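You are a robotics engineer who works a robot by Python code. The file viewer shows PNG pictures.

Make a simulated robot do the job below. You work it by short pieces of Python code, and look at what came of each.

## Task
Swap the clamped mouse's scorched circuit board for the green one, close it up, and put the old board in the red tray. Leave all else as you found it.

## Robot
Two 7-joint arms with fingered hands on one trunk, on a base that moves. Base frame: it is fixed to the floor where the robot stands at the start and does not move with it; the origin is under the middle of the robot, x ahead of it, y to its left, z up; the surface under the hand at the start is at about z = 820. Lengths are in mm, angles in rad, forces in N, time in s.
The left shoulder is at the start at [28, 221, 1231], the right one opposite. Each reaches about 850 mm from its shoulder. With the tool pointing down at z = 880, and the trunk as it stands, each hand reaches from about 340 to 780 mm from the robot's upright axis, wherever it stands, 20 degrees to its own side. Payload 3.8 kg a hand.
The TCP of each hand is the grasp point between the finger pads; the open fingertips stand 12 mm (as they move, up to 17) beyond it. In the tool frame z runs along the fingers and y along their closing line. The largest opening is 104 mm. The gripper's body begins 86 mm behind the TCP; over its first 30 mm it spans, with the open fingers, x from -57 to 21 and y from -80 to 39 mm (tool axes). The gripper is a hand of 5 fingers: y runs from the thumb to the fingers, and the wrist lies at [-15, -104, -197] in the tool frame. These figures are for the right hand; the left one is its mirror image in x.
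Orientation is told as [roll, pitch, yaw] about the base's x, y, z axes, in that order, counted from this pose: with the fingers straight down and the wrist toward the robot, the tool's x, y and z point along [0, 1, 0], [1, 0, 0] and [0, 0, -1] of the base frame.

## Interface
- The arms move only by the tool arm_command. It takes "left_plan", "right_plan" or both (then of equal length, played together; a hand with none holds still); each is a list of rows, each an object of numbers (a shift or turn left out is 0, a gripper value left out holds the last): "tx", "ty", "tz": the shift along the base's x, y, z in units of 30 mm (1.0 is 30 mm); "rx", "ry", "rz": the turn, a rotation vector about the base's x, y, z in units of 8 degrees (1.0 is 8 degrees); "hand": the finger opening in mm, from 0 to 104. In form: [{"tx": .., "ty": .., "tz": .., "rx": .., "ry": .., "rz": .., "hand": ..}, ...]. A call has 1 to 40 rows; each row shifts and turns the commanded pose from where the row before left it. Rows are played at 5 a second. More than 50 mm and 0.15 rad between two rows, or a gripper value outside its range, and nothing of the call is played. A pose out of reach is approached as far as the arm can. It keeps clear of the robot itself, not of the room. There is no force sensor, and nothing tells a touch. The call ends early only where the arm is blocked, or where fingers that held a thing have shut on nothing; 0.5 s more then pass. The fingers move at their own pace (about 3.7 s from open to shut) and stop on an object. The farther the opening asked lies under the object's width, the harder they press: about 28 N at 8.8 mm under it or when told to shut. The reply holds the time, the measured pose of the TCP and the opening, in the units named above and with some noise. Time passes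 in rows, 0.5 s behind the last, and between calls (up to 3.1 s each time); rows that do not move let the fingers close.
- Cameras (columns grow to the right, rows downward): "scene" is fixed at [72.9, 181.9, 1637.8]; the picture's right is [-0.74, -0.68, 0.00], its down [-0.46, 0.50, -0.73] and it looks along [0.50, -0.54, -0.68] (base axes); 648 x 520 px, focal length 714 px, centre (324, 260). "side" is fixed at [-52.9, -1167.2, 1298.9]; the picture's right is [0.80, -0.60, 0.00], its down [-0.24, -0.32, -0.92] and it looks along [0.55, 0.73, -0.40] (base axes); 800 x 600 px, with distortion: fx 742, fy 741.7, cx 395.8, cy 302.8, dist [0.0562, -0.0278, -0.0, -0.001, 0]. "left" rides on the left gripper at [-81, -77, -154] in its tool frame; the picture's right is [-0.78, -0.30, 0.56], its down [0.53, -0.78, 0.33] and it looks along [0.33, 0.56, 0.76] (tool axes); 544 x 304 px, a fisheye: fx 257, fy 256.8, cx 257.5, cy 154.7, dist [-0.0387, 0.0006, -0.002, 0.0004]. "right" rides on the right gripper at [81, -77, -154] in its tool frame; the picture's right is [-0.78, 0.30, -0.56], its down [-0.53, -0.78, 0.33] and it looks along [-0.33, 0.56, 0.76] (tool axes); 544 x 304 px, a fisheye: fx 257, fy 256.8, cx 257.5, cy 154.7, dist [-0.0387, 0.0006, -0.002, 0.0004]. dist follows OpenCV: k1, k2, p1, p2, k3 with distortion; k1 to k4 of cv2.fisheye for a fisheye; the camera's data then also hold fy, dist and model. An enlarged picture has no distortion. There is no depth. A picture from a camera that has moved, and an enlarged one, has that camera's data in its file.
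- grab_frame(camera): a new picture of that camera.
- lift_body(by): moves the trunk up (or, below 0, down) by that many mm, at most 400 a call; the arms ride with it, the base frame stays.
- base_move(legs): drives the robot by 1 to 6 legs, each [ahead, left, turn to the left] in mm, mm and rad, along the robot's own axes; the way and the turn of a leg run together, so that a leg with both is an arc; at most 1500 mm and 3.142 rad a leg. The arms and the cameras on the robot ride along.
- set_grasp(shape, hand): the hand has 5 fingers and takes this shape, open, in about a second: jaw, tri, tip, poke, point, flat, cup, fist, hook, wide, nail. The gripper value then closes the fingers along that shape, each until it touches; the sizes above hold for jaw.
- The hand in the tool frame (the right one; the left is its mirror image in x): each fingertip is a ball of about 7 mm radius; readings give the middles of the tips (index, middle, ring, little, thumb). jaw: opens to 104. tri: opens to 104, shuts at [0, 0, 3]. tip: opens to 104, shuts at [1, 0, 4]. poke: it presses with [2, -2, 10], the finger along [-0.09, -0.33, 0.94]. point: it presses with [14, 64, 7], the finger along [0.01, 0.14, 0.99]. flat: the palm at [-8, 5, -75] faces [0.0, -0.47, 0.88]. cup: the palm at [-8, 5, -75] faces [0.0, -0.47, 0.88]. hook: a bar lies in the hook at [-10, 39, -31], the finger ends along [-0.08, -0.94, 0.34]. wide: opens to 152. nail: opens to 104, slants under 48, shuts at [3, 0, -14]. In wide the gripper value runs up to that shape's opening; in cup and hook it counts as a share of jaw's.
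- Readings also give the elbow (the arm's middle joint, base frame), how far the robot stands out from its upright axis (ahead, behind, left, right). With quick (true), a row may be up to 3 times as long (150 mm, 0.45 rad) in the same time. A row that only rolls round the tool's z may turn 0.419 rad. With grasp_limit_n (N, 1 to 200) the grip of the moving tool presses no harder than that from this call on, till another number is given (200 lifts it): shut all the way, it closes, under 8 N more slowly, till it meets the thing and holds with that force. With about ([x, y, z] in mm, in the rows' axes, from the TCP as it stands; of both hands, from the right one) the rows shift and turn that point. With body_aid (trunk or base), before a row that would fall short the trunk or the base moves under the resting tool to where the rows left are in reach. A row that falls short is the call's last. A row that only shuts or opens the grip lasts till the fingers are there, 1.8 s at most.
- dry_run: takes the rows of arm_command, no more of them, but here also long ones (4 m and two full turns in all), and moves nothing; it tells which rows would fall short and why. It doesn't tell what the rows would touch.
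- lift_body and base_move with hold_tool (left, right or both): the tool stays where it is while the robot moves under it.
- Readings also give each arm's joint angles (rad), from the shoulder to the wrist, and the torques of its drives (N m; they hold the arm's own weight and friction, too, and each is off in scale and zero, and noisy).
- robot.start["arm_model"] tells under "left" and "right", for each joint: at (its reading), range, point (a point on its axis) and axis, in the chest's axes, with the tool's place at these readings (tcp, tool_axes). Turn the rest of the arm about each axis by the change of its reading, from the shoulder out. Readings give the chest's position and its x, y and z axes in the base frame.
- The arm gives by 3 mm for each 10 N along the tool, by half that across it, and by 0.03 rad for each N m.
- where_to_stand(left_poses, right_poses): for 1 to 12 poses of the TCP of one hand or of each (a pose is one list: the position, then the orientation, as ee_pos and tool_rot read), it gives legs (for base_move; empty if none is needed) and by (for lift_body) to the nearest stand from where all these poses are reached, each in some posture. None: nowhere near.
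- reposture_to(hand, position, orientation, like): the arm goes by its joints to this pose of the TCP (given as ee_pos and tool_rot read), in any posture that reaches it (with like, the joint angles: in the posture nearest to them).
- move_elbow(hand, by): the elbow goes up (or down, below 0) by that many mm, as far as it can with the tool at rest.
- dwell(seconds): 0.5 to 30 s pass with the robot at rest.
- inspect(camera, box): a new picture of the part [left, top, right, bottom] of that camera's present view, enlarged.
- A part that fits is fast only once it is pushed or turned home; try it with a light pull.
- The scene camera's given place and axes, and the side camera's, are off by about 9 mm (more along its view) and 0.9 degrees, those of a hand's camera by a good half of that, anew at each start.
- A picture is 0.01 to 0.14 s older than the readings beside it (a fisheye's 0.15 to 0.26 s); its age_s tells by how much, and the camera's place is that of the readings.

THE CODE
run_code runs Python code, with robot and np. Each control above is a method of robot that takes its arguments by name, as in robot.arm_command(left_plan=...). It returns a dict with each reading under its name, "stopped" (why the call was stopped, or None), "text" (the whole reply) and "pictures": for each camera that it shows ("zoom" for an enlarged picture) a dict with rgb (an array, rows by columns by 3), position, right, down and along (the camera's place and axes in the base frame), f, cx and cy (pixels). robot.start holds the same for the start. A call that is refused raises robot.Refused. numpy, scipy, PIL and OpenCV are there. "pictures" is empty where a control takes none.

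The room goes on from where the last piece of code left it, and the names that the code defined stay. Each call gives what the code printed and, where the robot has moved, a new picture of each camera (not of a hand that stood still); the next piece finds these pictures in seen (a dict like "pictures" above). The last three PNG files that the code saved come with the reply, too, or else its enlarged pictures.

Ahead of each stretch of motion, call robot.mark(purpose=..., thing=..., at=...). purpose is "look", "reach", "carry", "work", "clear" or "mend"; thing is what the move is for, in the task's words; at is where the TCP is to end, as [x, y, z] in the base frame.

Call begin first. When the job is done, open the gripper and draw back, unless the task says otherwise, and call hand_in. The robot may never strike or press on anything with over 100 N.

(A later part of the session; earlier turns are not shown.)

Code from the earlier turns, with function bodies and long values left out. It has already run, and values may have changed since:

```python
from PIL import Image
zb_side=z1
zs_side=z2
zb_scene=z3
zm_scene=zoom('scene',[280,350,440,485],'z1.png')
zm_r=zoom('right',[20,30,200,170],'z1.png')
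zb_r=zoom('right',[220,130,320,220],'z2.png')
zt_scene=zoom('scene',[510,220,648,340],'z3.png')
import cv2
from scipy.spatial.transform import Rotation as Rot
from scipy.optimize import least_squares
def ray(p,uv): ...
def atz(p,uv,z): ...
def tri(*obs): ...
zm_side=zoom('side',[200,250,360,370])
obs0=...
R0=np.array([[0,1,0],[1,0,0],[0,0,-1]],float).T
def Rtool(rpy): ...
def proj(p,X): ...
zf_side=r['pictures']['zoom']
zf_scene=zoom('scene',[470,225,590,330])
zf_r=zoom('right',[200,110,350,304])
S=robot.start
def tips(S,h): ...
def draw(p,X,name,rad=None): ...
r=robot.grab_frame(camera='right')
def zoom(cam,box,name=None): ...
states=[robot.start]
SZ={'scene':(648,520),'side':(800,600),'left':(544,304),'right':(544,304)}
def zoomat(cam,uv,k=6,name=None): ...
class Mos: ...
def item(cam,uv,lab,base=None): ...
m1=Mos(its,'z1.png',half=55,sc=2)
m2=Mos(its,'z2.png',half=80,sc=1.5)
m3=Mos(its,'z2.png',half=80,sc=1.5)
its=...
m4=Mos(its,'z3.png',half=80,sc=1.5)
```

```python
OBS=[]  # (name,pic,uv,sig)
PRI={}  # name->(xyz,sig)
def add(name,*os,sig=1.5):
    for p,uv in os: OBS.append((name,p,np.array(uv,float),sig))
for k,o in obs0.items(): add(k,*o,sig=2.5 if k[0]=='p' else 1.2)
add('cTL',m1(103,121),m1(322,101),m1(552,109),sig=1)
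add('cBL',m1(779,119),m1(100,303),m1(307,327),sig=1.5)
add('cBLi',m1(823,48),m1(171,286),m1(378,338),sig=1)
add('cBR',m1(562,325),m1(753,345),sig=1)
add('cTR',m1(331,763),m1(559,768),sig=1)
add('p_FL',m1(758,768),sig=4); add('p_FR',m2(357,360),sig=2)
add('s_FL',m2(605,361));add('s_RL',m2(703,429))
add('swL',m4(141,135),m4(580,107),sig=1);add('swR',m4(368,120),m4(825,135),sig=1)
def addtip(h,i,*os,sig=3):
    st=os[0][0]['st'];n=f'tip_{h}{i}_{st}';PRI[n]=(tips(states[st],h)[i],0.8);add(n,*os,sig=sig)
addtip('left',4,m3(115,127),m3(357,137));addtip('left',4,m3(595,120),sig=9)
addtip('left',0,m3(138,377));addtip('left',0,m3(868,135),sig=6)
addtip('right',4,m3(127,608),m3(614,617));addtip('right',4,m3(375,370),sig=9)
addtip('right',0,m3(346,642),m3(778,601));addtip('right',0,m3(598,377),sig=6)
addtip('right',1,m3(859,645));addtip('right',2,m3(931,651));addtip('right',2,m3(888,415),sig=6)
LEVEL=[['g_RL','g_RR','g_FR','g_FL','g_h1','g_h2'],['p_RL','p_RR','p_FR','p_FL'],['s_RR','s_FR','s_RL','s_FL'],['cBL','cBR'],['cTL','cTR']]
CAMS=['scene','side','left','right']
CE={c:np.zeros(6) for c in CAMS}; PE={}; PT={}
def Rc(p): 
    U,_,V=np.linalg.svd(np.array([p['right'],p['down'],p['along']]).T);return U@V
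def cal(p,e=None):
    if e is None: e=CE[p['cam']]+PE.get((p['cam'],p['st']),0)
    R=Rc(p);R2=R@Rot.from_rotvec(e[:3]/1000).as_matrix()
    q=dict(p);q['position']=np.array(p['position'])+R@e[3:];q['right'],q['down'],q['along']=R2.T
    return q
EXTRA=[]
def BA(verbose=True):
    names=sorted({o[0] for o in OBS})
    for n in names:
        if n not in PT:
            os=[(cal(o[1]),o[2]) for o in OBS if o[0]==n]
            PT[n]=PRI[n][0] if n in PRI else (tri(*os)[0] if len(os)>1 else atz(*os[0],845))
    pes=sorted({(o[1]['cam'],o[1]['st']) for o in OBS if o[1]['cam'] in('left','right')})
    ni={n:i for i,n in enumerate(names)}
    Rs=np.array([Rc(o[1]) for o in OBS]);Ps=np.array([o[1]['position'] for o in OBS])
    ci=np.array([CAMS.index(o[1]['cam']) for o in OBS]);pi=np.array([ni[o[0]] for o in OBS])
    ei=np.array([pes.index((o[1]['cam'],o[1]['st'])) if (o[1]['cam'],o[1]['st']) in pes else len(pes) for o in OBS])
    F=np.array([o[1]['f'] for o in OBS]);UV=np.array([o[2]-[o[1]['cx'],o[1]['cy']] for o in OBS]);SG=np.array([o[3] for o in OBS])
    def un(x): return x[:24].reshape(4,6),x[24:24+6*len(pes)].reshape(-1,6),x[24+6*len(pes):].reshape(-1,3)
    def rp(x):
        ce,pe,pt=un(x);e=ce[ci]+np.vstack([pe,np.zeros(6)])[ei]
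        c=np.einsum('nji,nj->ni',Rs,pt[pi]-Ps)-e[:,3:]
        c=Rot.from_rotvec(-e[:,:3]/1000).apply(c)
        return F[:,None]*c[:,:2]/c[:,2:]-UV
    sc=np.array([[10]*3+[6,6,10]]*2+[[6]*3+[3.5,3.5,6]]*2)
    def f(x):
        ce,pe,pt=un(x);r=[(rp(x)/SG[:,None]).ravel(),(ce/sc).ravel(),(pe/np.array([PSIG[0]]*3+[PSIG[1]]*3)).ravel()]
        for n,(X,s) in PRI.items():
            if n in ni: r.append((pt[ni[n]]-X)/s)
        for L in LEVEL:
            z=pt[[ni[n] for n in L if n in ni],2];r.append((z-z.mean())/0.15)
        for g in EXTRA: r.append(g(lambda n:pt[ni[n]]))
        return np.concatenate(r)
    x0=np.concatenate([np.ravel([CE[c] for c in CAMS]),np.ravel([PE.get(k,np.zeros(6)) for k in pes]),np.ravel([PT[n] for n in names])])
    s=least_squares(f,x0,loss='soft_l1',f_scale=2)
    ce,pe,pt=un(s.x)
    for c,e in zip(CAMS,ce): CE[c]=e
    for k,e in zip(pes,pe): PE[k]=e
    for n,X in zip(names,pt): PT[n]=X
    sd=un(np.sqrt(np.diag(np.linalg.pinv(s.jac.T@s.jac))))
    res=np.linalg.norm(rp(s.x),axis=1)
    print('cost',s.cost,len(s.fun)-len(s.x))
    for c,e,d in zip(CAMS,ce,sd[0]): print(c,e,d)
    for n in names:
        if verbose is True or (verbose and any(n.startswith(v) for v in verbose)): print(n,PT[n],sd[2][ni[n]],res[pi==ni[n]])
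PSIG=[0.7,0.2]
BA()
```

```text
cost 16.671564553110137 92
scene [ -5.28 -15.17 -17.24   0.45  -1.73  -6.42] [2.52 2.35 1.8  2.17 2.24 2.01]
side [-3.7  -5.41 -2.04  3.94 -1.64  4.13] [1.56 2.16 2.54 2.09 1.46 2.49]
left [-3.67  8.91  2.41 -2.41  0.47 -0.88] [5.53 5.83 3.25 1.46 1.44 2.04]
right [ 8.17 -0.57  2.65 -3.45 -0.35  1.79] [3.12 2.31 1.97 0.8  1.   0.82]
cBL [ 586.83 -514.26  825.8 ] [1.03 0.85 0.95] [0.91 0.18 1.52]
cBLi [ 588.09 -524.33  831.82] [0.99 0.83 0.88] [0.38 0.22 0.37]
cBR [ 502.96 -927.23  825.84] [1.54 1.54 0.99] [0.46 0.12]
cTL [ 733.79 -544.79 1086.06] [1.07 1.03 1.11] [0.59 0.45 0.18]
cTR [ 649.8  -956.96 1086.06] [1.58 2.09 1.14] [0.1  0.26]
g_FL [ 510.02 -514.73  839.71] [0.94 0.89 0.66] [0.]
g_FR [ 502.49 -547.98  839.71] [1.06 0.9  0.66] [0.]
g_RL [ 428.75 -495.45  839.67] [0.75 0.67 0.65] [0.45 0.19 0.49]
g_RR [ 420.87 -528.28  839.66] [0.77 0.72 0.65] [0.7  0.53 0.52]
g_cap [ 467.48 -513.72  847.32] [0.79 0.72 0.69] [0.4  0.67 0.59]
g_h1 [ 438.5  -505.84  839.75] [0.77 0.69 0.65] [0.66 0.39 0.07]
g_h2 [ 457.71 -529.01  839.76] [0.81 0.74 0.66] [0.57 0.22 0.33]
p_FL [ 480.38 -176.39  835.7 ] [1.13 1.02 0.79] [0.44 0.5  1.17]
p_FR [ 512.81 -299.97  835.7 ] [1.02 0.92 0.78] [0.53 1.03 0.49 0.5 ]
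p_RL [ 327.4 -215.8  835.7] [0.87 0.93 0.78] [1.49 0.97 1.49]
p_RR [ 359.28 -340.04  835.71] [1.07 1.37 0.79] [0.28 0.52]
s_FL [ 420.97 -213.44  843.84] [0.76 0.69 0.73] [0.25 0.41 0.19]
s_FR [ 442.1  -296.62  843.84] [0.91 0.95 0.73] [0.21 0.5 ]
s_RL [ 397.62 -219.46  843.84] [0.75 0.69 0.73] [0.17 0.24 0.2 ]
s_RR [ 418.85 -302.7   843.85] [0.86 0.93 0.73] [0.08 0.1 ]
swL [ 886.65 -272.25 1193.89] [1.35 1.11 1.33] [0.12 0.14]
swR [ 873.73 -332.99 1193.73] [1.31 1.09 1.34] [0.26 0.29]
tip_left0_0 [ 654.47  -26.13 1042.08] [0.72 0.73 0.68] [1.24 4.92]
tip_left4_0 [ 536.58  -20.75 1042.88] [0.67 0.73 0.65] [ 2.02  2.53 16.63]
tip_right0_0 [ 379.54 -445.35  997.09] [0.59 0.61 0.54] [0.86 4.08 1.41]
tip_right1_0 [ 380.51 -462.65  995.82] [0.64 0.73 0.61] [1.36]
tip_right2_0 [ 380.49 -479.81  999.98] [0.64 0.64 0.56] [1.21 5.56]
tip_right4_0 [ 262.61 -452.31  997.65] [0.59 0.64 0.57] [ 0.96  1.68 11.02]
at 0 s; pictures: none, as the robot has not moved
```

```python
def Rz(a): return Rot.from_euler('z',a).as_matrix()
class Fr:
    def __init__(s,o,R): s.o=np.array(o,float);s.R=Rz(R) if np.isscalar(R) else np.array(R)
    def __call__(s,X): return s.o+np.array(X,float)@s.R.T
    def inv(s,X): return (np.array(X,float)-s.o)@s.R
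    def __mul__(s,t): return Fr(s(t.o),s.R@t.R)
    @property
    def I(s): return Fr(-s.o@s.R,s.R.T)
    def __repr__(s): return f'Fr({s.o}, rpy_deg {Rot.from_matrix(s.R).as_euler("xyz",degrees=True)})'
def ctri(*os): return tri(*[(cal(p),uv) for p,uv in os])
mc=np.mean([PT[k] for k in('s_FL','s_FR','s_RL','s_RR')],0);mc[2]=PT['p_FL'][2]
M=Fr(mc,np.radians(14.4))
gc=np.mean([PT[k] for k in('g_FL','g_FR','g_RL','g_RR')],0);d=PT['g_FL']+PT['g_FR']-PT['g_RL']-PT['g_RR']
G=Fr(gc,np.arctan2(d[1],d[0]));print(M,G)
for k in PT:
    if k[:2]=='g_': print(k,G.inv(PT[k]))
    if k[:2] in('s_','p_'): print(k,M.inv(PT[k]))
def show(F,n,*os):
    X,r=ctri(*os);print(n,F.inv(X),r);return X
show(M,'slot RL',(zm_side,(435,166)),(zm_scene,(288,154)),(zm_r,(379,265)))
show(M,'slot RR',(zm_side,(455,174)),(zm_scene,(300,134)),(zm_r,(395,270)))
show(M,'slot FR',(zm_side,(520,166)),(zm_scene,(231,115)),(zm_r,(405,251)))
show(M,'slot FL',(zm_scene,(218,135)),(zm_r,(390,246)))
show(G,'redR',(zb_side,(443,229)),(zb_scene,(252,224.5)),(zb_r,(305.5,208.5)))
show(G,'redL',(zb_side,(380,165)),(zb_scene,(164.5,268.5)),(zb_r,(245,146.5)))
show(G,'chipRL',(zb_side,(203,249)),(zb_scene,(309,364)))
show(G,'chipRR',(zb_side,(222,273)),(zb_scene,(345,346)))
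show(G,'chipFR',(zb_side,(292,257)),(zb_scene,(308,314)))
show(G,'chipFL',(zb_side,(271,234)),(zb_scene,(272,332)))
def basepic(cam):
    p=dict(seen[cam] if 'seen' in globals() and seen and cam in seen else robot.start['pictures'][cam]);p['cam']=cam;p['st']=len(states)-1;return p
def zoomX(cam,X,k=6,name=None):
    p=robot.grab_frame(camera=cam)['pictures'][cam];p['cam']=cam;p['st']=len(states)-1
    return zoomat(cam,proj(cal(p),X)[0],k,name)
def itemX(cam,X,lab='',k=6):
    p=zoomX(cam,X,k);return p,proj(cal(p),X)[0],cam+' '+lab
Xs=atz(cal(zs_side),(385,290),832);print(Xs)
m5=Mos([itemX('side',G([25,0,8])),itemX('scene',G([25,0,8])),itemX('side',Xs),itemX('scene',Xs)],'z1.png',half=110,sc=2.5,cols=2)
```

```text
Fr([ 419.89 -258.06  835.7 ], rpy_deg [ 0.   0.  14.4]) Fr([ 465.53 -521.61  839.69], rpy_deg [  0.     0.   -13.46])
g_FL [41.66 17.05  0.02]
g_FR [ 42.08 -17.05   0.02]
g_RL [-41.86  16.88  -0.01]
g_RR [-41.89 -16.88  -0.03]
g_cap [0.05 8.12 7.63]
g_h1 [-29.96   9.05   0.06]
g_h2 [-5.89 -9.02  0.07]
p_FL [78.91 64.06  0.  ]
p_FR [ 79.58 -63.71   0.  ]
p_RL [-79.07  63.93   0.  ]
p_RR [-79.09 -64.34   0.01]
s_FL [12.15 42.95  8.14]
s_FR [ 11.93 -42.88   8.14]
s_RL [-11.97  42.92   8.14]
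s_RR [-12.11 -42.99   8.15]
slot RL [17.35  4.41 42.68] [0.51 0.24 0.63]
slot RR [17.74 -5.13 43.  ] [0.78 0.4  1.  ]
slot FR [44.47 -4.22 37.03] [0.43 0.15 0.58]
slot FL [43.84  5.69 36.67] [0.44 0.44]
redR [ 15.16 -13.85   7.51] [0.08 0.12 0.15]
redL [15.03 13.76  7.5 ] [0.12 0.12 0.1 ]
chipRL [-26.39   2.82   4.12] [0.3 0.3]
chipRR [-27.02  -7.83   4.71] [0.42 0.42]
chipFR [-13.27  -7.79   4.57] [0.22 0.22]
chipFL [-12.78   2.95   3.9 ] [0.21 0.21]
[ 326.46 -587.02  832.  ]
at 0 s; pictures: z1.png
```

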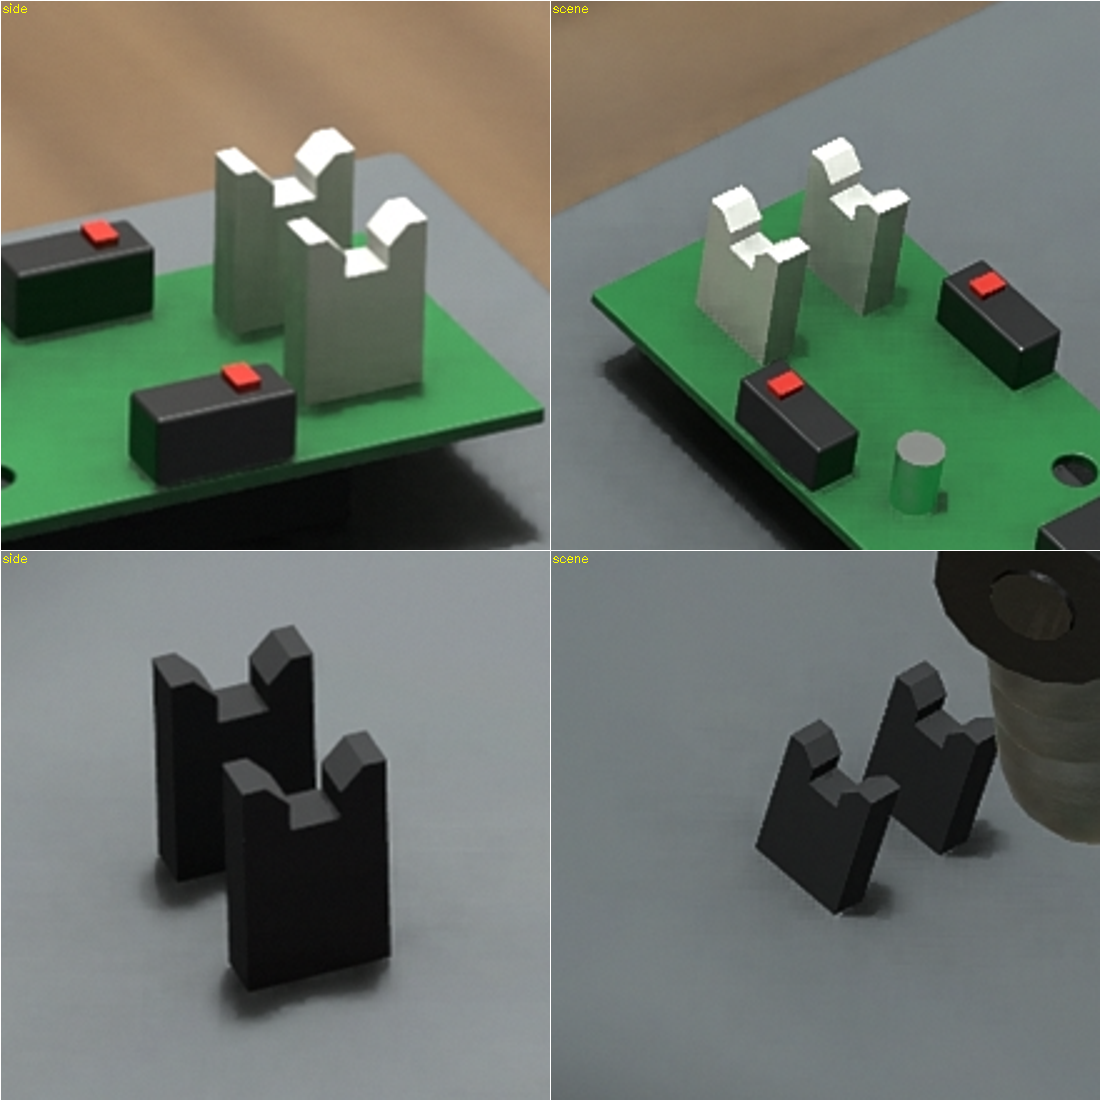

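```python
W=Fr([0,0,0],0.)
show(G,'forkL rear-left top',m5(215,152),m5(776,256))
show(G,'forkL rear-right top',m5(235,175),m5(809,246))
show(G,'forkR rear-left top',m5(286,222),m5(877,207))
show(G,'forkR rear-right top',m5(307,246),m5(909,197))
show(G,'forkR front-right top',m5(427,217),m5(843,137))
show(G,'forkL front-right top',m5(354,147),m5(743,185))
show(G,'forkR notch front-right',m5(388,268),m5(862,186))
show(G,'forkR rear-right bottom',m5(307,403),m5(892,305))
def onz(F,n,o,z):
    p,uv=o;oo,d=ray(cal(p),uv);oo=F.inv(oo);d=d@F.R;X=oo+d*(z-oo[2])/d[2];print(n,X);return X
def onax(F,n,o,ax,v):
    p,uv=o;oo,d=ray(cal(p),uv);oo=F.inv(oo);d=d@F.R;X=oo+d*(v-oo[ax])/d[ax];print(n,X);return X
onz(G,'swR RR bottom',m5(158,484),0);onz(G,'swR FR bottom',m5(295,458),0);onz(G,'swR RL bottom',m5(130,453),0);onz(G,'swL RL bottom',m5(812,489),0)
onax(G,'swR RR top',m5(157,420),1,-16.8)
onax(G,'board edge',m5(543,408),1,-17);onax(G,'board edge b',m5(543,421),1,-17)
onz(G,'hole l',m5(1051,470),0);onz(G,'hole r',m5(1098,470),0)
a=show(W,'stL rear-left top',m5(152,659),m5(865,794))
b=show(W,'stL rear-right top',m5(173,686),m5(899,783))
c=show(W,'stR rear-left top',m5(222,764),m5(969,735))
e=show(W,'stR front-right top',m5(386,758),m5(926,660))
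f=show(W,'stL front-right top',m5(312,652),m5(821,719))
g=show(W,'stR rear-right bottom',m5(250,991),m5(971,843))
h=show(W,'stR notch front-right',m5(338,819),m5(947,712))
h2=show(W,'stL notch front-right',m5(268,712),m5(843,771))
onz(W,'block top RR',(zb_side,(366,497)),838);onz(W,'block top RL',(zb_side,(320,444)),838);onz(W,'block top FR',(zb_side,(668,426)),838)
onax(M,'shell bottom side',(zm_side,(425,343)),1,-31)
onax(M,'shell bottom rear',(zm_side,(250,359)),0,-60)
def rect(p,F,xr,yr,z=0,res=6):
    xs=np.arange(xr[0],xr[1],1/res);ys=np.arange(yr[1],yr[0],-1/res)
    X,Y=np.meshgrid(xs,ys);P=F(np.stack([X.ravel(),Y.ravel(),np.full(X.size,z)],1))
    uv=proj(cal(p),P).reshape(*X.shape,2).astype(np.float32)
    return cv2.remap(np.ascontiguousarray(p['rgb']),uv[...,0],uv[...,1],cv2.INTER_CUBIC)
def grid(im,xr,yr,res,step=10):
    im=im.copy()
    for x in range(int(np.ceil(xr[0]/step))*step,int(xr[1]),step):
        for y in range(int(np.ceil(yr[0]/step))*step,int(yr[1]),step):
            cv2.drawMarker(im,(int(round((x-xr[0])*res)),int(round((yr[1]-y)*res))),(255,0,0) if x and y else (255,255,0),cv2.MARKER_CROSS,5,1)
    return im
ims=[grid(rect(p,M,(-80,80),(-50,50),8,5),(-80,80),(-50,50),5) for p in (zm_side,zm_scene)]
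Image.fromarray(np.vstack(ims)).save('z1.png')
```

```text
forkL rear-left top [23.79  8.9  16.11] [0.37 0.37]
forkL rear-right top [23.51  4.74 15.84] [0.18 0.18]
forkR rear-left top [23.81 -4.77 16.09] [0.35 0.35]
forkR rear-right top [23.6  -8.91 15.77] [0.18 0.18]
forkR front-right top [34.59 -8.89 15.97] [0.09 0.09]
forkL front-right top [34.53  4.75 16.03] [0.06 0.06]
forkR notch front-right [30.9  -8.98 11.86] [0.21 0.21]
forkR rear-right bottom [23.64 -8.77  0.38] [0.29 0.29]
swR RR bottom [  6.87 -15.39   0.  ]
swR FR bottom [ 19.26 -15.95   0.  ]
swR RL bottom [ 6.97 -9.73  0.  ]
swL RL bottom [ 6.99 15.73  0.  ]
swR RR top [  5.99 -16.8    6.98]
board edge [ 41.94 -17.     0.29]
board edge b [ 41.98 -17.    -0.96]
hole l [-4.34 -7.14  0.  ]
hole r [ -6.99 -11.29   0.  ]
stL rear-left top [ 321.   -580.35  845.52] [0.5 0.5]
stL rear-right top [ 319.77 -584.36  845.49] [0.06 0.06]
stR rear-left top [ 317.61 -594.78  845.52] [0.51 0.51]
stR front-right top [ 326.79 -601.41  845.47] [0.11 0.11]
stL front-right top [ 330.22 -586.76  845.46] [0.1 0.1]
stR rear-right bottom [ 315.91 -598.94  828.32] [0.35 0.35]
stR notch front-right [ 322.92 -600.63  841.31] [0.22 0.22]
stL notch front-right [ 326.42 -586.15  841.29] [0.32 0.32]
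block top RR [ 416.34 -592.12  838.  ]
block top RL [ 420.73 -573.51  838.  ]
block top FR [ 474.15 -605.84  838.  ]
shell bottom side [-22.61 -31.    10.07]
shell bottom rear [-60.     1.61   9.1 ]
at 0 s; pictures: z1.png
```

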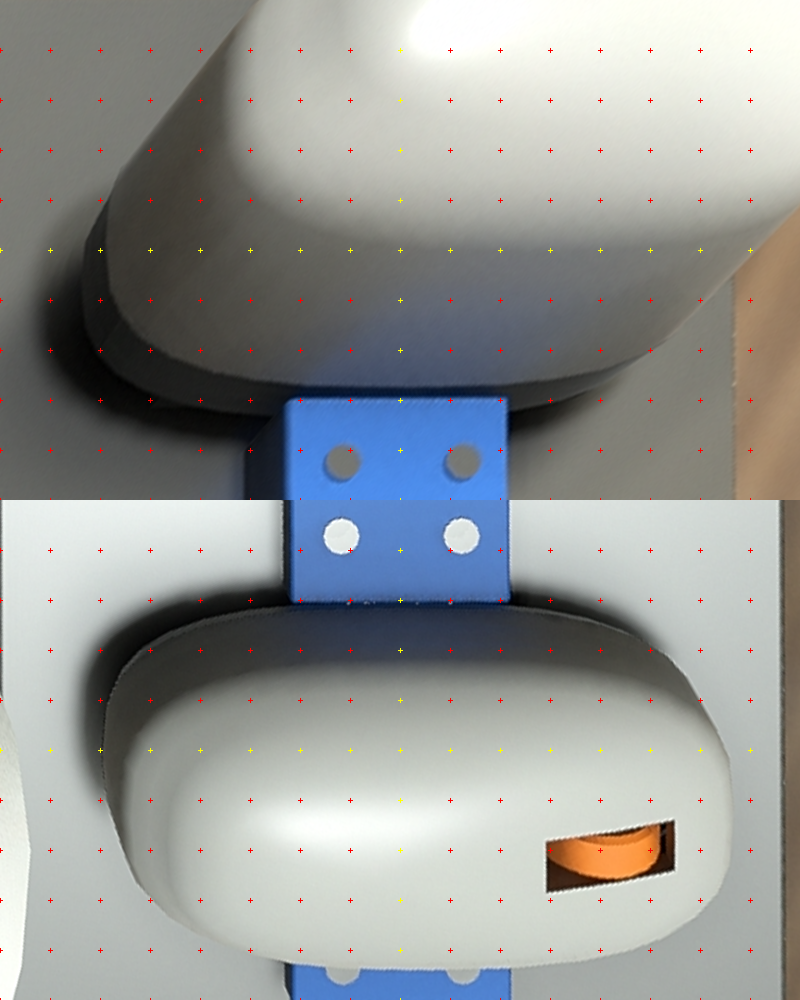

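```python
def meas(h,S=None):
    S=S or states[-1];return Fr(S[h+'_ee_pos'],Rtool(S[h+'_tool_rot']))
def P(pos,yaw,roll=0,pitch=0): return Fr(pos,Rtool(np.radians([roll,pitch,yaw])))
CMD={'left':P(S['left_ee_pos'],0),'right':P(S['right_ee_pos'],0)}
def row(a,b,hand=None):
    t=(b.o-a.o)/30;r=Rot.from_matrix(b.R@a.R.T).as_rotvec(degrees=True)/8
    d=dict(tx=t[0],ty=t[1],tz=t[2],rx=r[0],ry=r[1],rz=r[2]);d={k:float(v) for k,v in d.items()}
    if hand is not None: d['hand']=float(hand)
    return d
def dry(h,*ps):
    a=CMD[h];rows=[]
    for b in ps: rows.append(row(a,b));a=b
    print(robot.dry_run(**{h+'_plan':rows})['text'])
wl=M([30,0,32])
dry('left',P(wl+[0,0,60],14.4),P(wl,14.4))
dry('left',P(wl+[0,0,60],-75.6),P(wl,-75.6))
dry('right',P(M([0,0,90]),104.4),P(M([0,0,22]),104.4),P(M([0,0,90]),104.4),P([330,-480,900],80),P([330,-480,842],80),P(M([0,0,70]),104.4),P([380,-730,900],80),P([380,-730,840],80),P(G([0,0,60]),76.5),P(G([0,0,3]),76.5))
for n,uv in [('tray RL',(361,465)),('tray FL',(498,431)),('tray FR',(561,494)),('tray RR',(408,543))]:
    onz(W,n,(basepic('side'),uv),850)
for n,uv in [('mat RL',(262,392)),('mat FR',(613,518)),('tab RL',(162,262))]:
    onz(W,n,(basepic('side'),uv),828)
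show(W,'tray RL rim',(zs_side,(455,490)),(zt_scene,(438,337)))
```

```text
left hand would fall short: row 1, 2 (row 1: joint 2 at its end (1 is at the shoulder); short by 30.0 mm and 0.017 rad; no clear posture reaches the last pose from here; it does with the base 0.0 mm ahead and -100.0 to the left; it does with the tool turned by [-0.262, -0.07, 0.0] rad about the base axes; with body_aid the robot looks for a place from which the rows are in reach)
left fingertips at the last pose, as now bent (base frame): [[506.0, -243.0, 865.0], [503.0, -227.0, 864.0], [500.0, -210.0, 868.0], [493.0, -196.0, 887.0], [392.0, -267.0, 866.0]]
left hand would fall short: row 1, 2 (row 1: joint 7 at its end (1 is at the shoulder); short by 29.0 mm and 0.122 rad; another posture of the arm reaches the last pose; with body_aid the robot looks for a place from which the rows are in reach)
left fingertips at the last pose, as now bent (base frame): [[457.0, -310.0, 865.0], [474.0, -306.0, 864.0], [491.0, -303.0, 868.0], [504.0, -296.0, 887.0], [434.0, -195.0, 866.0]]
right hand would fall short: row 7, 8, 9 (row 7: the arm is stretched; short by 136.0 mm and 0.122 rad; another posture of the arm reaches the last pose; with body_aid the robot looks for a place from which the rows are in reach)
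right fingertips at the last pose, as now bent (base frame): [[473.0, -464.0, 840.0], [490.0, -467.0, 839.0], [506.0, -471.0, 843.0], [521.0, -476.0, 862.0], [452.0, -579.0, 841.0]]
tray RL [ 292.79 -652.75  850.  ]
tray FL [ 444.68 -690.9   850.  ]
tray FR [ 418.61 -802.44  850.  ]
tray RR [ 262.84 -768.55  850.  ]
mat RL [ 295.9  -431.36  828.  ]
mat FR [ 453.98 -837.42  828.  ]
tab RL [364.8   81.49 828.  ]
tray RL rim [ 290.62 -657.68  852.06] [0.69 0.69]
at 0 s; pictures: scene, side
```

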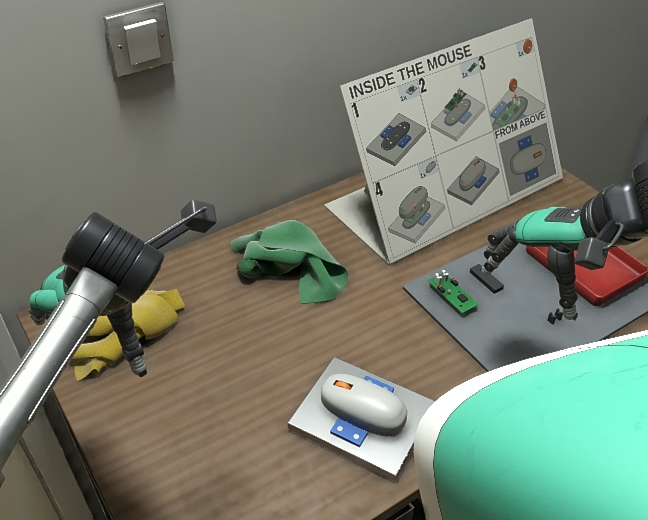

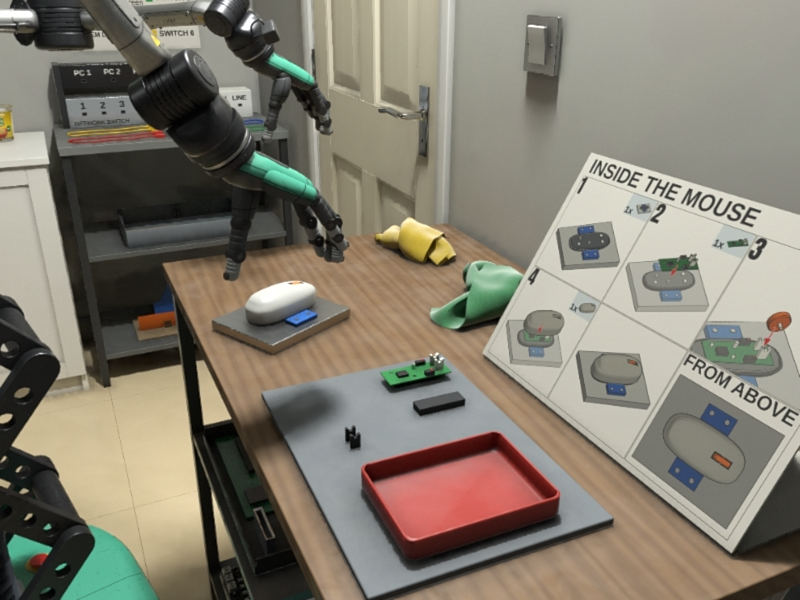

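```python
AM=robot.start['arm_model']
def chest(S=None):
    S=S or states[-1];return Fr(S['chest position'],np.array(S['chest axes']).T)
def fk(h,q,S=None,allp=False):
    m=AM[h];T=Fr([0,0,0],np.eye(3));pts=[]
    for i in range(7):
        a=np.array(m['axis'][i]);a=a/np.linalg.norm(a);p=np.array(m['point'][i]);pts.append(T(p))
        R=Rot.from_rotvec(a*(q[i]-m['at'][i])).as_matrix();T=T*Fr(p-R@p,R)
    U,_,V=np.linalg.svd(np.array(m['tool_axes']).T)
    C=chest(S);T=C*T*Fr(m['tcp'],U@V)
    return (T,C(np.array(pts))) if allp else T
def ik(h,T,q0,w=0.02):
    rg=np.array(AM[h]['range'])
    def f(q):
        F=fk(h,q);return np.r_[(F.o-T.o),300*Rot.from_matrix(F.R@T.R.T).as_rotvec(),w*(q-q0)]
    s=least_squares(f,np.clip(q0,rg[:,0]+.031,rg[:,1]-.031),bounds=(rg[:,0]+.03,rg[:,1]-.03),max_nfev=60)
    return s.x,np.linalg.norm(s.fun[:6])
def sols(h,T,n=14):
    rg=np.array(AM[h]['range']);rs=np.random.RandomState(0);out=[]
    for i in range(n):
        q0=np.array(states[-1][h+'_joint angles']) if i==0 else rs.uniform(rg[:,0],rg[:,1])
        q,e=ik(h,T,q0)
        if e<1: out.append(q);print(q,'margin',round(np.minimum(q-rg[:,0],rg[:,1]-q).min(),2),'elbow',fk(h,q,allp=True)[1][3].round())
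    return out
for h in('left','right'): print(fk(h,S[h+'_joint angles'],allp=True))
def tilt(T,deg,ax=1): return Fr(T.o,Rot.from_rotvec(T.R[:,ax]*np.radians(deg)).as_matrix()@T.R)
print('L rim');sols('left',tilt(P(wl,14.4),-15),8)
print('L across');sols('left',P(M([0,0,22]),-75.6),10)
print('R across');sols('right',P(M([0,0,22]),104.4),8)
print('R green');sols('right',P(G([0,0,3]),76.5),8)
dry('left',tilt(P(wl+[0,0,60],14.4),-15),tilt(P(wl,14.4),-15))
dry('right',P(M([0,0,90]),104.4),P(M([0,0,22]),104.4),P(M([0,0,90]),104.4),P([330,-480,900],80),P([330,-480,842],80),P(M([0,0,70]),104.4),P([355,-720,900],-12),P([355,-720,840],-12),P(G([0,0,60]),76.5),P(G([0,0,3]),76.5),P(M([0,0,22]),104.4))
```

```text
(Fr([ 596.37  -20.79 1046.3 ], rpy_deg [179.89  -0.12  90.04]), array([[  27.93,  152.7 , 1231.73],
       [  27.93,  221.7 , 1231.74],
       [ 112.16,  245.13, 1226.57],
       [ 316.76,  271.58, 1217.27],
       [ 390.66,  191.61, 1224.05],
       [ 491.54,   -6.26, 1243.35],
       [ 524.73,   -6.15, 1199.46]]))
(Fr([ 321.37 -451.74 1000.46], rpy_deg [-179.95    0.02   89.95]), array([[  27.84, -151.5 , 1231.81],
       [  27.84, -220.5 , 1231.8 ],
       [  22.88, -269.47, 1304.2 ],
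       [  30.7 , -402.83, 1461.68],
       [  98.17, -440.25, 1384.68],
       [ 217.05, -466.57, 1197.76],
       [ 250.14, -466.62, 1153.87]]))
L rim
[ 1.23 -0.31 -1.71  1.1  -2.62  1.32 -1.17] margin 0.09 elbow [ 273.  104. 1122.]
[ 0.89 -0.33 -1.33  1.1   0.07 -1.41  1.69] margin 0.07 elbow [ 230.  100. 1057.]
[ 0.76 -0.37 -1.17  1.1  -0.12 -1.41  1.57] margin 0.03 elbow [ 205.   90. 1038.]
L across
[ 1.03 -0.18 -1.33  1.08 -2.15  0.92  2.97] margin 0.03 elbow [ 264.  142. 1076.]
[ 0.83 -0.26 -1.05  1.08  0.73 -1.07 -0.32] margin 0.15 elbow [ 230.  123. 1043.]
R across
[-1.1   2.38  0.37  1.54 -0.18  0.86  1.03] margin 0.05 elbow [ 240. -414. 1293.]
[ 1.78 -0.35  2.31  1.54  1.52  1.53  0.2 ] margin 0.05 elbow [ 309. -141. 1254.]
[ 1.42  1.09 -1.8   1.54 -0.95  1.1   1.48] margin 0.77 elbow [ 182. -467. 1191.]
[ 1.76 -0.37  2.27  1.54  1.55  1.56  0.19] margin 0.03 elbow [ 308. -136. 1247.]
[ 0.58  0.91 -0.62  1.54  1.66 -1.5  -1.51] margin 0.5 elbow [ 143. -441. 1077.]
[ 1.76 -0.37  2.27  1.54 -1.59 -1.56 -2.95] margin 0.03 elbow [ 308. -136. 1247.]
R green
[ 1.22  0.91 -1.6   0.36 -0.72  1.48  1.08] margin 0.33 elbow [ 214. -432. 1149.]
[ 1.01  0.84 -0.64  0.37  1.63 -1.6  -2.  ] margin 0.33 elbow [ 210. -426. 1129.]
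[ 1.19  0.52  1.49  0.37 -0.65 -1.75 -2.28] margin 0.26 elbow [ 245. -391. 1132.]
every row is in reach
left fingertips at the last pose, as now bent (base frame): [[506.0, -244.0, 867.0], [503.0, -228.0, 861.0], [500.0, -211.0, 861.0], [492.0, -193.0, 875.0], [392.0, -267.0, 866.0]]
every row is in reach
right fingertips at the last pose, as now bent (base frame): [[400.0, -203.0, 855.0], [416.0, -198.0, 854.0], [432.0, -194.0, 858.0], [447.0, -192.0, 877.0], [435.0, -315.0, 856.0]]
at 0 s; pictures: scene, side
```

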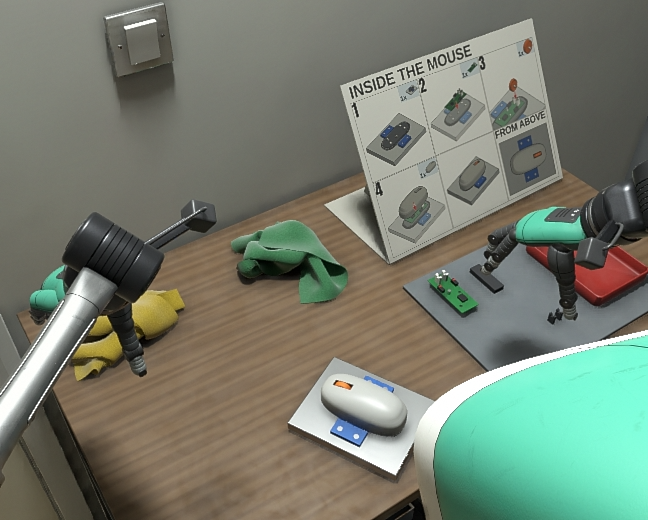

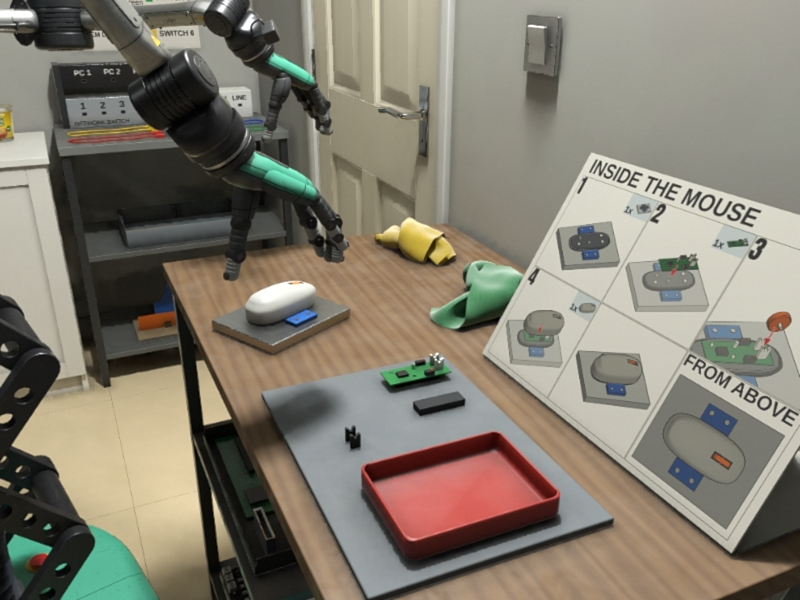

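```python
from scipy.ndimage import gaussian_filter1d
def path(a,wps,v=35,w=7.0,n=None,blend=12,h0=None,h1=None):
    ps=[a]+list(wps);pos=[];rot=[];cost=[]
    for p,q in zip(ps[:-1],ps[1:]):
        rv=Rot.from_matrix(q.R@p.R.T).as_rotvec();L=max(np.linalg.norm(q.o-p.o),np.degrees(np.linalg.norm(rv))/w*v,1e-3)
        k=max(2,int(L*2))
        for t in np.arange(k)/k:
            pos.append(p.o+(q.o-p.o)*t);rot.append(Rot.from_rotvec(rv*t).as_matrix()@p.R)
    pos.append(ps[-1].o);rot.append(ps[-1].R);pos=np.array(pos);rot=np.array(rot)
    if len(ps)>2 and blend:
        m=int(blend*2*4)+1
        pad=lambda A:np.concatenate([np.repeat(A[:1],m,0),A,np.repeat(A[-1:],m,0)])
        pos=gaussian_filter1d(pad(pos),blend*2,axis=0,mode='nearest');rot=gaussian_filter1d(pad(rot),blend*2,axis=0,mode='nearest')
    rr=Rot.from_matrix(rot)
    ds=np.maximum(np.linalg.norm(np.diff(pos,axis=0),axis=1)/v,np.degrees((rr[1:]*rr[:-1].inv()).magnitude())/w)+1e-9
    s=np.r_[0,np.cumsum(ds)]
    if n is None: n=int(np.ceil(s[-1]))+(2 if s[-1]>2 else 0)
    sp=np.array([min(1,(i+1)/3,(n-i)/3) for i in range(n)]);u=np.cumsum(sp)/sp.sum()
    out=[]
    for x in u:
        j=np.interp(x*s[-1],s,np.arange(len(s)));i=min(int(j),len(s)-2);t=j-i
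        T=Fr(pos[i]*(1-t)+pos[i+1]*t,Rot.from_matrix(rot[i]*(1-t)+rot[i+1]*t).as_matrix())
        out.append((T,None if h1 is None else h1))
    out[-1]=(ps[-1],out[-1][1])
    return out
def rep(r,hs=('left','right')):
    states.append(r);print('st',len(states)-1,'t',r.get('time_s'),'stopped',r['stopped'],'chest',r.get('chest position'))
    extra=[k for k in r if k not in robot.start]
    if extra: print(extra,[r[k] for k in extra])
    for h in hs:
        m=meas(h);print(h,m.o,np.degrees(r[h+'_tool_rot']),'err',m.o-CMD[h].o,Rot.from_matrix(m.R@CMD[h].R.T).as_rotvec(degrees=True),'w',r[h+'_width'],r[h+'_shape'])
        print('  tips',r[h+'_fingertips']);print('  q',r[h+'_joint angles'],'tau',r[h+'_joint torques'],'elbow',r[h+'_elbow'])
    r['cmd']=dict(CMD)
    return r
def torows(pl):
    n=max(len(v) for v in pl.values());kw={};end={}
    for h,v in pl.items():
        v=list(v)+[(v[-1][0],None)]*(n-len(v));a=CMD[h];rows=[]
        for T,g in v: rows.append(row(a,T,g));a=T
        kw[h+'_plan']=rows;end[h]=a
    return kw,end
def play(opts={},**pl):
    kw,end=torows(pl)
    r=robot.arm_command(**kw,**opts);CMD.update(end)
    if r['stopped']: print(r['text'])
    return rep(r,tuple(pl))
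def check(**pl):
    kw,end=torows(pl);t=robot.dry_run(**kw)['text'];print(len(list(kw.values())[0]),'rows:',t.split('\n')[0]);return t.startswith('every row')
def mark(p,t,T): robot.mark(purpose=p,thing=t,at=[float(x) for x in T.o])
def up(T,dz): return Fr(T.o+[0,0,dz],T.R)
Tshell=P(M([0,0,22]),104.4)
mark('reach',"mouse's top shell",Tshell)
rep(robot.set_grasp(shape='tri',hand='right'),['right'])
pl=path(CMD['right'],[up(Tshell,75),up(Tshell,40)],h1=80)
if check(right=pl): play(right=pl)
```

```text
st 1 t 0.9 stopped None chest [-11.9, 0.5, 1234.0]
right [ 321.6 -452.1 1000. ] [ 0.17 -0.06 -0.06] err [-0.1  0.   0. ] [ 0.17 -0.06 -0.06] w 102.2 tri
  tips [[8.8, 58.6, 2.4], [-9.1, 58.8, 3.4], [-25.0, -7.2, -49.5], [-36.9, -10.2, -55.7], [0.2, -58.9, 2.4]]
  q [0.133, 2.548, -0.89, 2.29, 1.145, 0.141, 0.984] tau [4.09, 9.07, 3.25, -3.53, 0.13, 0.38, 0.04] elbow [33.5, -400.7, 1459.7]
18 rows: every row is in reach
st 2 t 5.0 stopped None chest [-11.7, 0.3, 1233.8]
["right joints allow a turn about the tool's z of"] [[3.491, -0.873]]
right [ 418.8 -258.4  898.2] [  0.    -0.23 104.34] err [-1.09 -0.34  0.5 ] [ 0.22  0.06 -0.06] w 78.3 tri
  tips [[9.0, 46.8, 4.2], [-9.4, 47.0, 4.0], [-24.9, -7.3, -55.3], [-36.8, -8.4, -62.0], [0.4, -48.7, 3.1]]
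  q [-0.948, 2.393, 0.284, 1.618, -0.148, 0.897, 1.058] tau [12.22, 3.3, 4.69, -2.15, 0.54, 0.28, -0.07] elbow [231.5, -415.0, 1323.7]
at 5 s; pictures: scene, right, side
```

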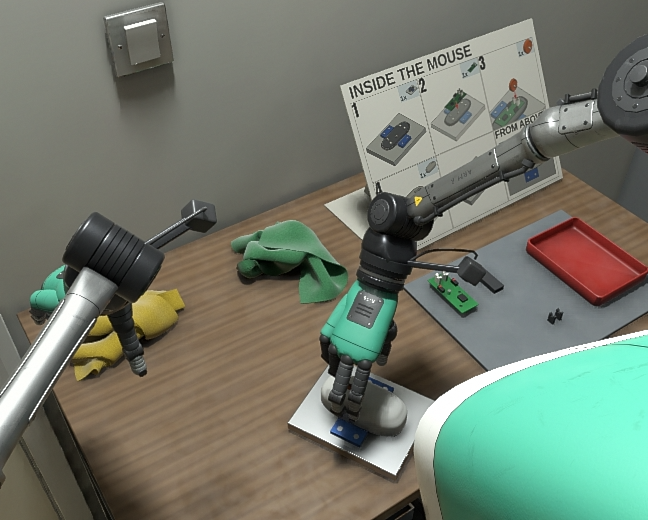

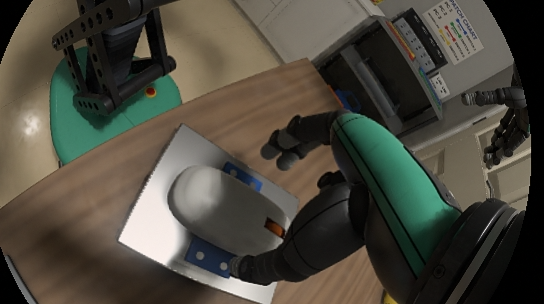

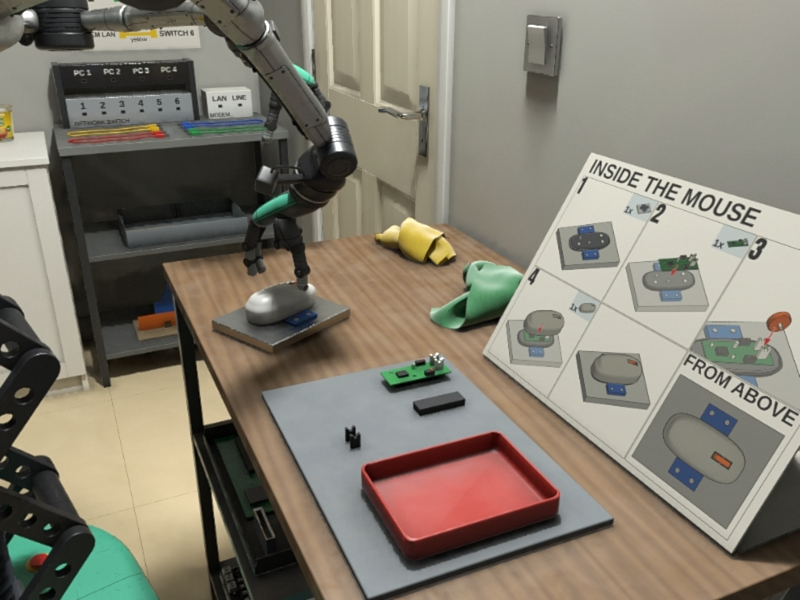

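```python
_bp={}
def basepic(cam):
    k=(cam,len(states)-1)
    if k not in _bp:
        p=robot.grab_frame(camera=cam)['pictures'][cam];p['cam']=cam;p['st']=k[1];_bp[k]=p
    return _bp[k]
def zoomX(cam,X,k=6,name=None): return zoomat(cam,proj(cal(basepic(cam)),X)[0],k,name)
print({k:v for k,v in basepic('scene').items() if k!='rgb'})
print(meas('right').inv(basepic('right')['position']), meas('right',states[0]).inv(zm_r['position']))
tp=tips(states[-1],'right')
its=[itemX('right',PT[n],n) for n in('s_RR','s_FR','s_RL','s_FL','p_RL','p_RR')]+[itemX('right',tp[0],'index'),itemX('right',tp[1],'mid'),itemX('side',tp[0],'index'),itemX('side',tp[1],'mid'),itemX('side',tp[4],'thumb'),itemX('scene',tp[0],'index'),itemX('scene',tp[1],'mid'),itemX('right',tips(states[-1],'left')[4],'Lthumb'),itemX('right',tips(states[-1],'left')[0],'Lindex'),itemX('right',tp[4],'thumb')]
m6=Mos(its,'z1.png',half=80,sc=1.5)
```

```text
{'position': array([  72.9,  181.9, 1637.8]), 'right': array([-0.74, -0.68,  0.  ]), 'down': array([-0.46,  0.5 , -0.73]), 'along': array([ 0.5 , -0.54, -0.68]), 'f': 714.3, 'cx': 324.0, 'cy': 260.0, 'age_s': 0.097, 'cam': 'scene', 'st': 2}
[  81.41  -76.02 -153.01] [  82.79  -76.53 -154.03]
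at 5 s; pictures: z1.png
```

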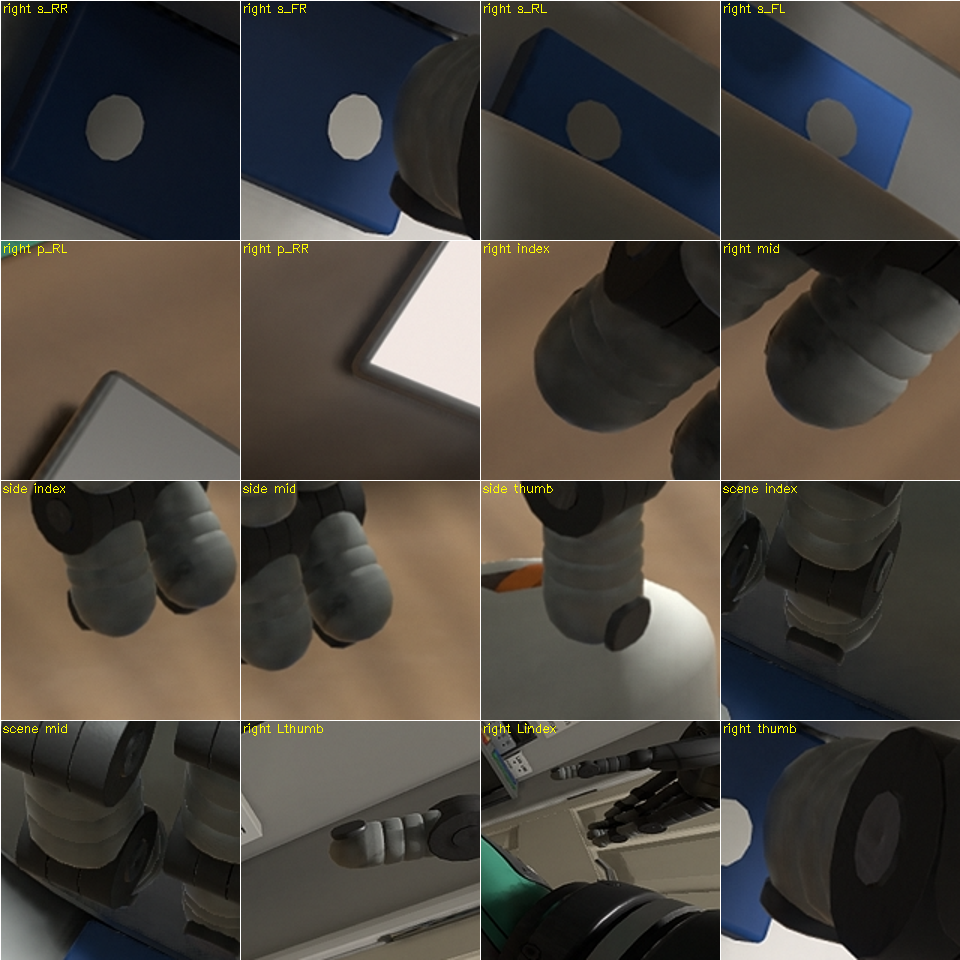

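```python
add('s_RR',m6(115,127),sig=1);add('s_FR',m6(355,127),sig=1);add('s_RL',m6(593.5,130.5),sig=1);add('s_FL',m6(831.5,129),sig=1)
addtip('right',0,m6(602,364),m6(114,595),sig=2.5);addtip('right',1,m6(833,364),m6(350,601),sig=2.5);addtip('right',4,m6(594,596),sig=2.5)
add('tip_left4_0',m6(354,845),sig=3)
BA(['s_','tip','g_'])
def camF(p): return Fr(p['position'],Rc(p))
for st,p,c in((0,zm_r,P(S['right_ee_pos'],0)),(2,basepic('right'),CMD['right'])):
    print('meas',meas('right',states[st]).I*camF(p));print('cmd ',c.I*camF(p));print('fk  ',fk('right',states[st]['right_joint angles'],states[st]).I*camF(p))
print(meas('left',S).I*camF(S['pictures']['left']))
for s in states: print(s['left_ee_pos'],s['left_tool_rot'],s['robot x, y, heading'],s['chest position'],s['chest axes'])
print(basepic('left')['position'],S['pictures']['left']['position'])
```

```text
cost 21.21100084304801 112
scene [ -4.   -16.3  -17.54   1.51  -0.81  -6.81] [1.99 2.08 1.49 1.9  1.87 1.77]
side [-4.23 -4.33 -3.68  3.48 -2.2   3.53] [1.42 1.78 1.97 1.82 1.4  2.12]
left [-3.54  8.55  1.62 -2.15  0.32 -0.78] [5.49 5.73 3.06 1.44 1.43 1.99]
right [ 8.53  0.52  1.57 -3.2  -0.56  1.78] [2.76 1.83 1.69 0.56 0.8  0.59]
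g_FL [ 510.65 -515.19  839.76] [0.74 0.75 0.57] [0.]
g_FR [ 503.19 -548.33  839.76] [0.83 0.75 0.57] [0.]
g_RL [ 429.26 -495.93  839.71] [0.52 0.49 0.55] [0.57 0.19 0.5 ]
g_RR [ 421.39 -528.76  839.71] [0.56 0.53 0.55] [0.77 0.59 0.7 ]
g_cap [ 468.03 -514.17  847.39] [0.59 0.54 0.59] [0.35 0.71 0.64]
g_h1 [ 439.03 -506.31  839.8 ] [0.55 0.51 0.55] [0.58 0.36 0.08]
g_h2 [ 458.27 -529.48  839.81] [0.6  0.56 0.56] [0.63 0.23 0.39]
s_FL [ 421.19 -213.91  843.42] [0.37 0.44 0.54] [0.12 0.86 0.47 0.28]
s_FR [ 442.58 -296.88  843.43] [0.4  0.39 0.54] [0.38 0.61 0.22]
s_RL [ 398.02 -219.94  843.43] [0.35 0.42 0.55] [0.33 0.72 0.05 0.18]
s_RR [ 419.4  -302.85  843.43] [0.38 0.36 0.54] [0.41 0.23 0.17]
tip_left0_0 [ 654.62  -26.27 1041.95] [0.71 0.73 0.65] [0.64 5.05]
tip_left4_0 [ 536.73  -20.87 1042.39] [0.63 0.67 0.57] [ 2.25  3.22 16.45  3.16]
tip_right0_0 [ 379.73 -445.57  997.17] [0.51 0.52 0.51] [0.99 3.82 2.76]
tip_right0_2 [ 398.8  -214.88  894.54] [0.43 0.62 0.58] [1.48 1.99]
tip_right1_0 [ 380.71 -462.77  995.81] [0.61 0.72 0.6 ] [1.21]
tip_right1_2 [ 416.01 -210.36  894.23] [0.46 0.62 0.57] [1.16 3.06]
tip_right2_0 [ 380.72 -479.97 1000.04] [0.63 0.6  0.54] [1.59 6.09]
tip_right4_0 [ 262.74 -452.59  997.64] [0.48 0.59 0.53] [ 0.76  1.84 10.4 ]
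tip_right4_2 [ 430.38 -305.49  895.2 ] [0.58 0.72 0.59] [0.81]
meas Fr([  82.79  -76.53 -154.03], rpy_deg [ 23.4   33.99 159.01])
cmd  Fr([  82.4  -76.6 -154.2], rpy_deg [ 23.54  33.85 159.14])
fk   Fr([  81.91  -76.46 -153.71], rpy_deg [ 23.6   33.84 159.13])
meas Fr([  81.41  -76.02 -153.01], rpy_deg [ 23.63  33.81 159.17])
cmd  Fr([  82.63  -76.6  -153.2 ], rpy_deg [ 23.88  33.89 159.38])
fk   Fr([  81.06  -77.32 -152.51], rpy_deg [ 23.7   33.89 159.19])
Fr([ -82.85  -77.45 -153.64], rpy_deg [  23.65  -33.94 -159.17])
[596.3, -20.7, 1044.9] [-0.001, 0.001, 0.0] [-1.0, 0.1, 0.004] [-11.8, 0.5, 1234.0] [[0.998, 0.0, -0.0624], [0.0, 1.0, 0.0001], [0.0624, -0.0001, 0.998]]
[596.2, -20.8, 1044.9] [-0.001, 0.001, 0.0] [-1.0, 0.1, 0.004] [-11.9, 0.5, 1234.0] [[0.9981, 0.0, -0.0624], [0.0, 1.0, 0.0001], [0.0624, -0.0001, 0.9981]]
[596.5, -21.0, 1044.6] [-0.001, 0.001, 0.0] [-1.0, 0.1, 0.004] [-11.7, 0.3, 1233.8] [[0.998, 0.0, -0.0626], [0.0, 1.0, 0.0002], [0.0626, -0.0002, 0.998]]
[ 519.3 -103.7 1198.4] [ 519.  -103.4 1198.7]
at 5 s; pictures: none, as the robot has not moved
```

```python
def upd():
    global M,G
    mc=np.mean([PT[k] for k in('s_FL','s_FR','s_RL','s_RR')],0);mc[2]-=8.15
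    d=PT['s_FL']+PT['s_RL']-PT['s_FR']-PT['s_RR'];M=Fr(mc,np.arctan2(-d[0],d[1]))
    gc=np.mean([PT[k] for k in('g_FL','g_FR','g_RL','g_RR')],0);d=PT['g_FL']+PT['g_FR']-PT['g_RL']-PT['g_RR']
    G=Fr(gc,np.arctan2(d[1],d[0]));print(M,G)
upd()
Tshell=P(M([0,0,22.5]),104.3)
mark('reach',"mouse's top shell",Tshell)
pl=path(CMD['right'],[Tshell],v=12,h1=72)+[(Tshell,46),(Tshell,46),(Tshell,46)]
play(dict(grasp_limit_n=25),right=pl)
basepic('right')
zoomX('side',M([0,0,25]),5,'z1.png');zoomX('right',M([0,0,25]),2.5,'z2.png');
```

```text
Fr([ 420.3  -258.39  835.28], rpy_deg [ 0.    0.   14.46]) Fr([ 466.12 -522.05  839.73], rpy_deg [  0.     0.   -13.39])
st 3 t 8.0 stopped None chest [-11.7, 0.5, 1233.8]
["right joints allow a turn about the tool's z of"] [[2.967, -0.349]]
right [ 418.8 -257.2  857.9] [  0.    -0.17 104.22] err [-1.5   1.19  0.12] [ 0.17  0.04 -0.08] w 49.4 tri
  tips [[8.0, 32.8, 3.8], [-8.2, 31.8, 4.3], [-23.7, -7.2, -63.5], [-36.3, -8.6, -68.7], [0.0, -33.4, 2.6]]
  q [-1.082, 2.405, 0.328, 1.55, -0.131, 0.859, 1.002] tau [12.48, 3.11, 4.56, -2.03, 0.52, 0.53, -0.02] elbow [240.9, -407.2, 1300.8]
at 8 s; pictures: scene, right, side, z1.png, z2.png
```

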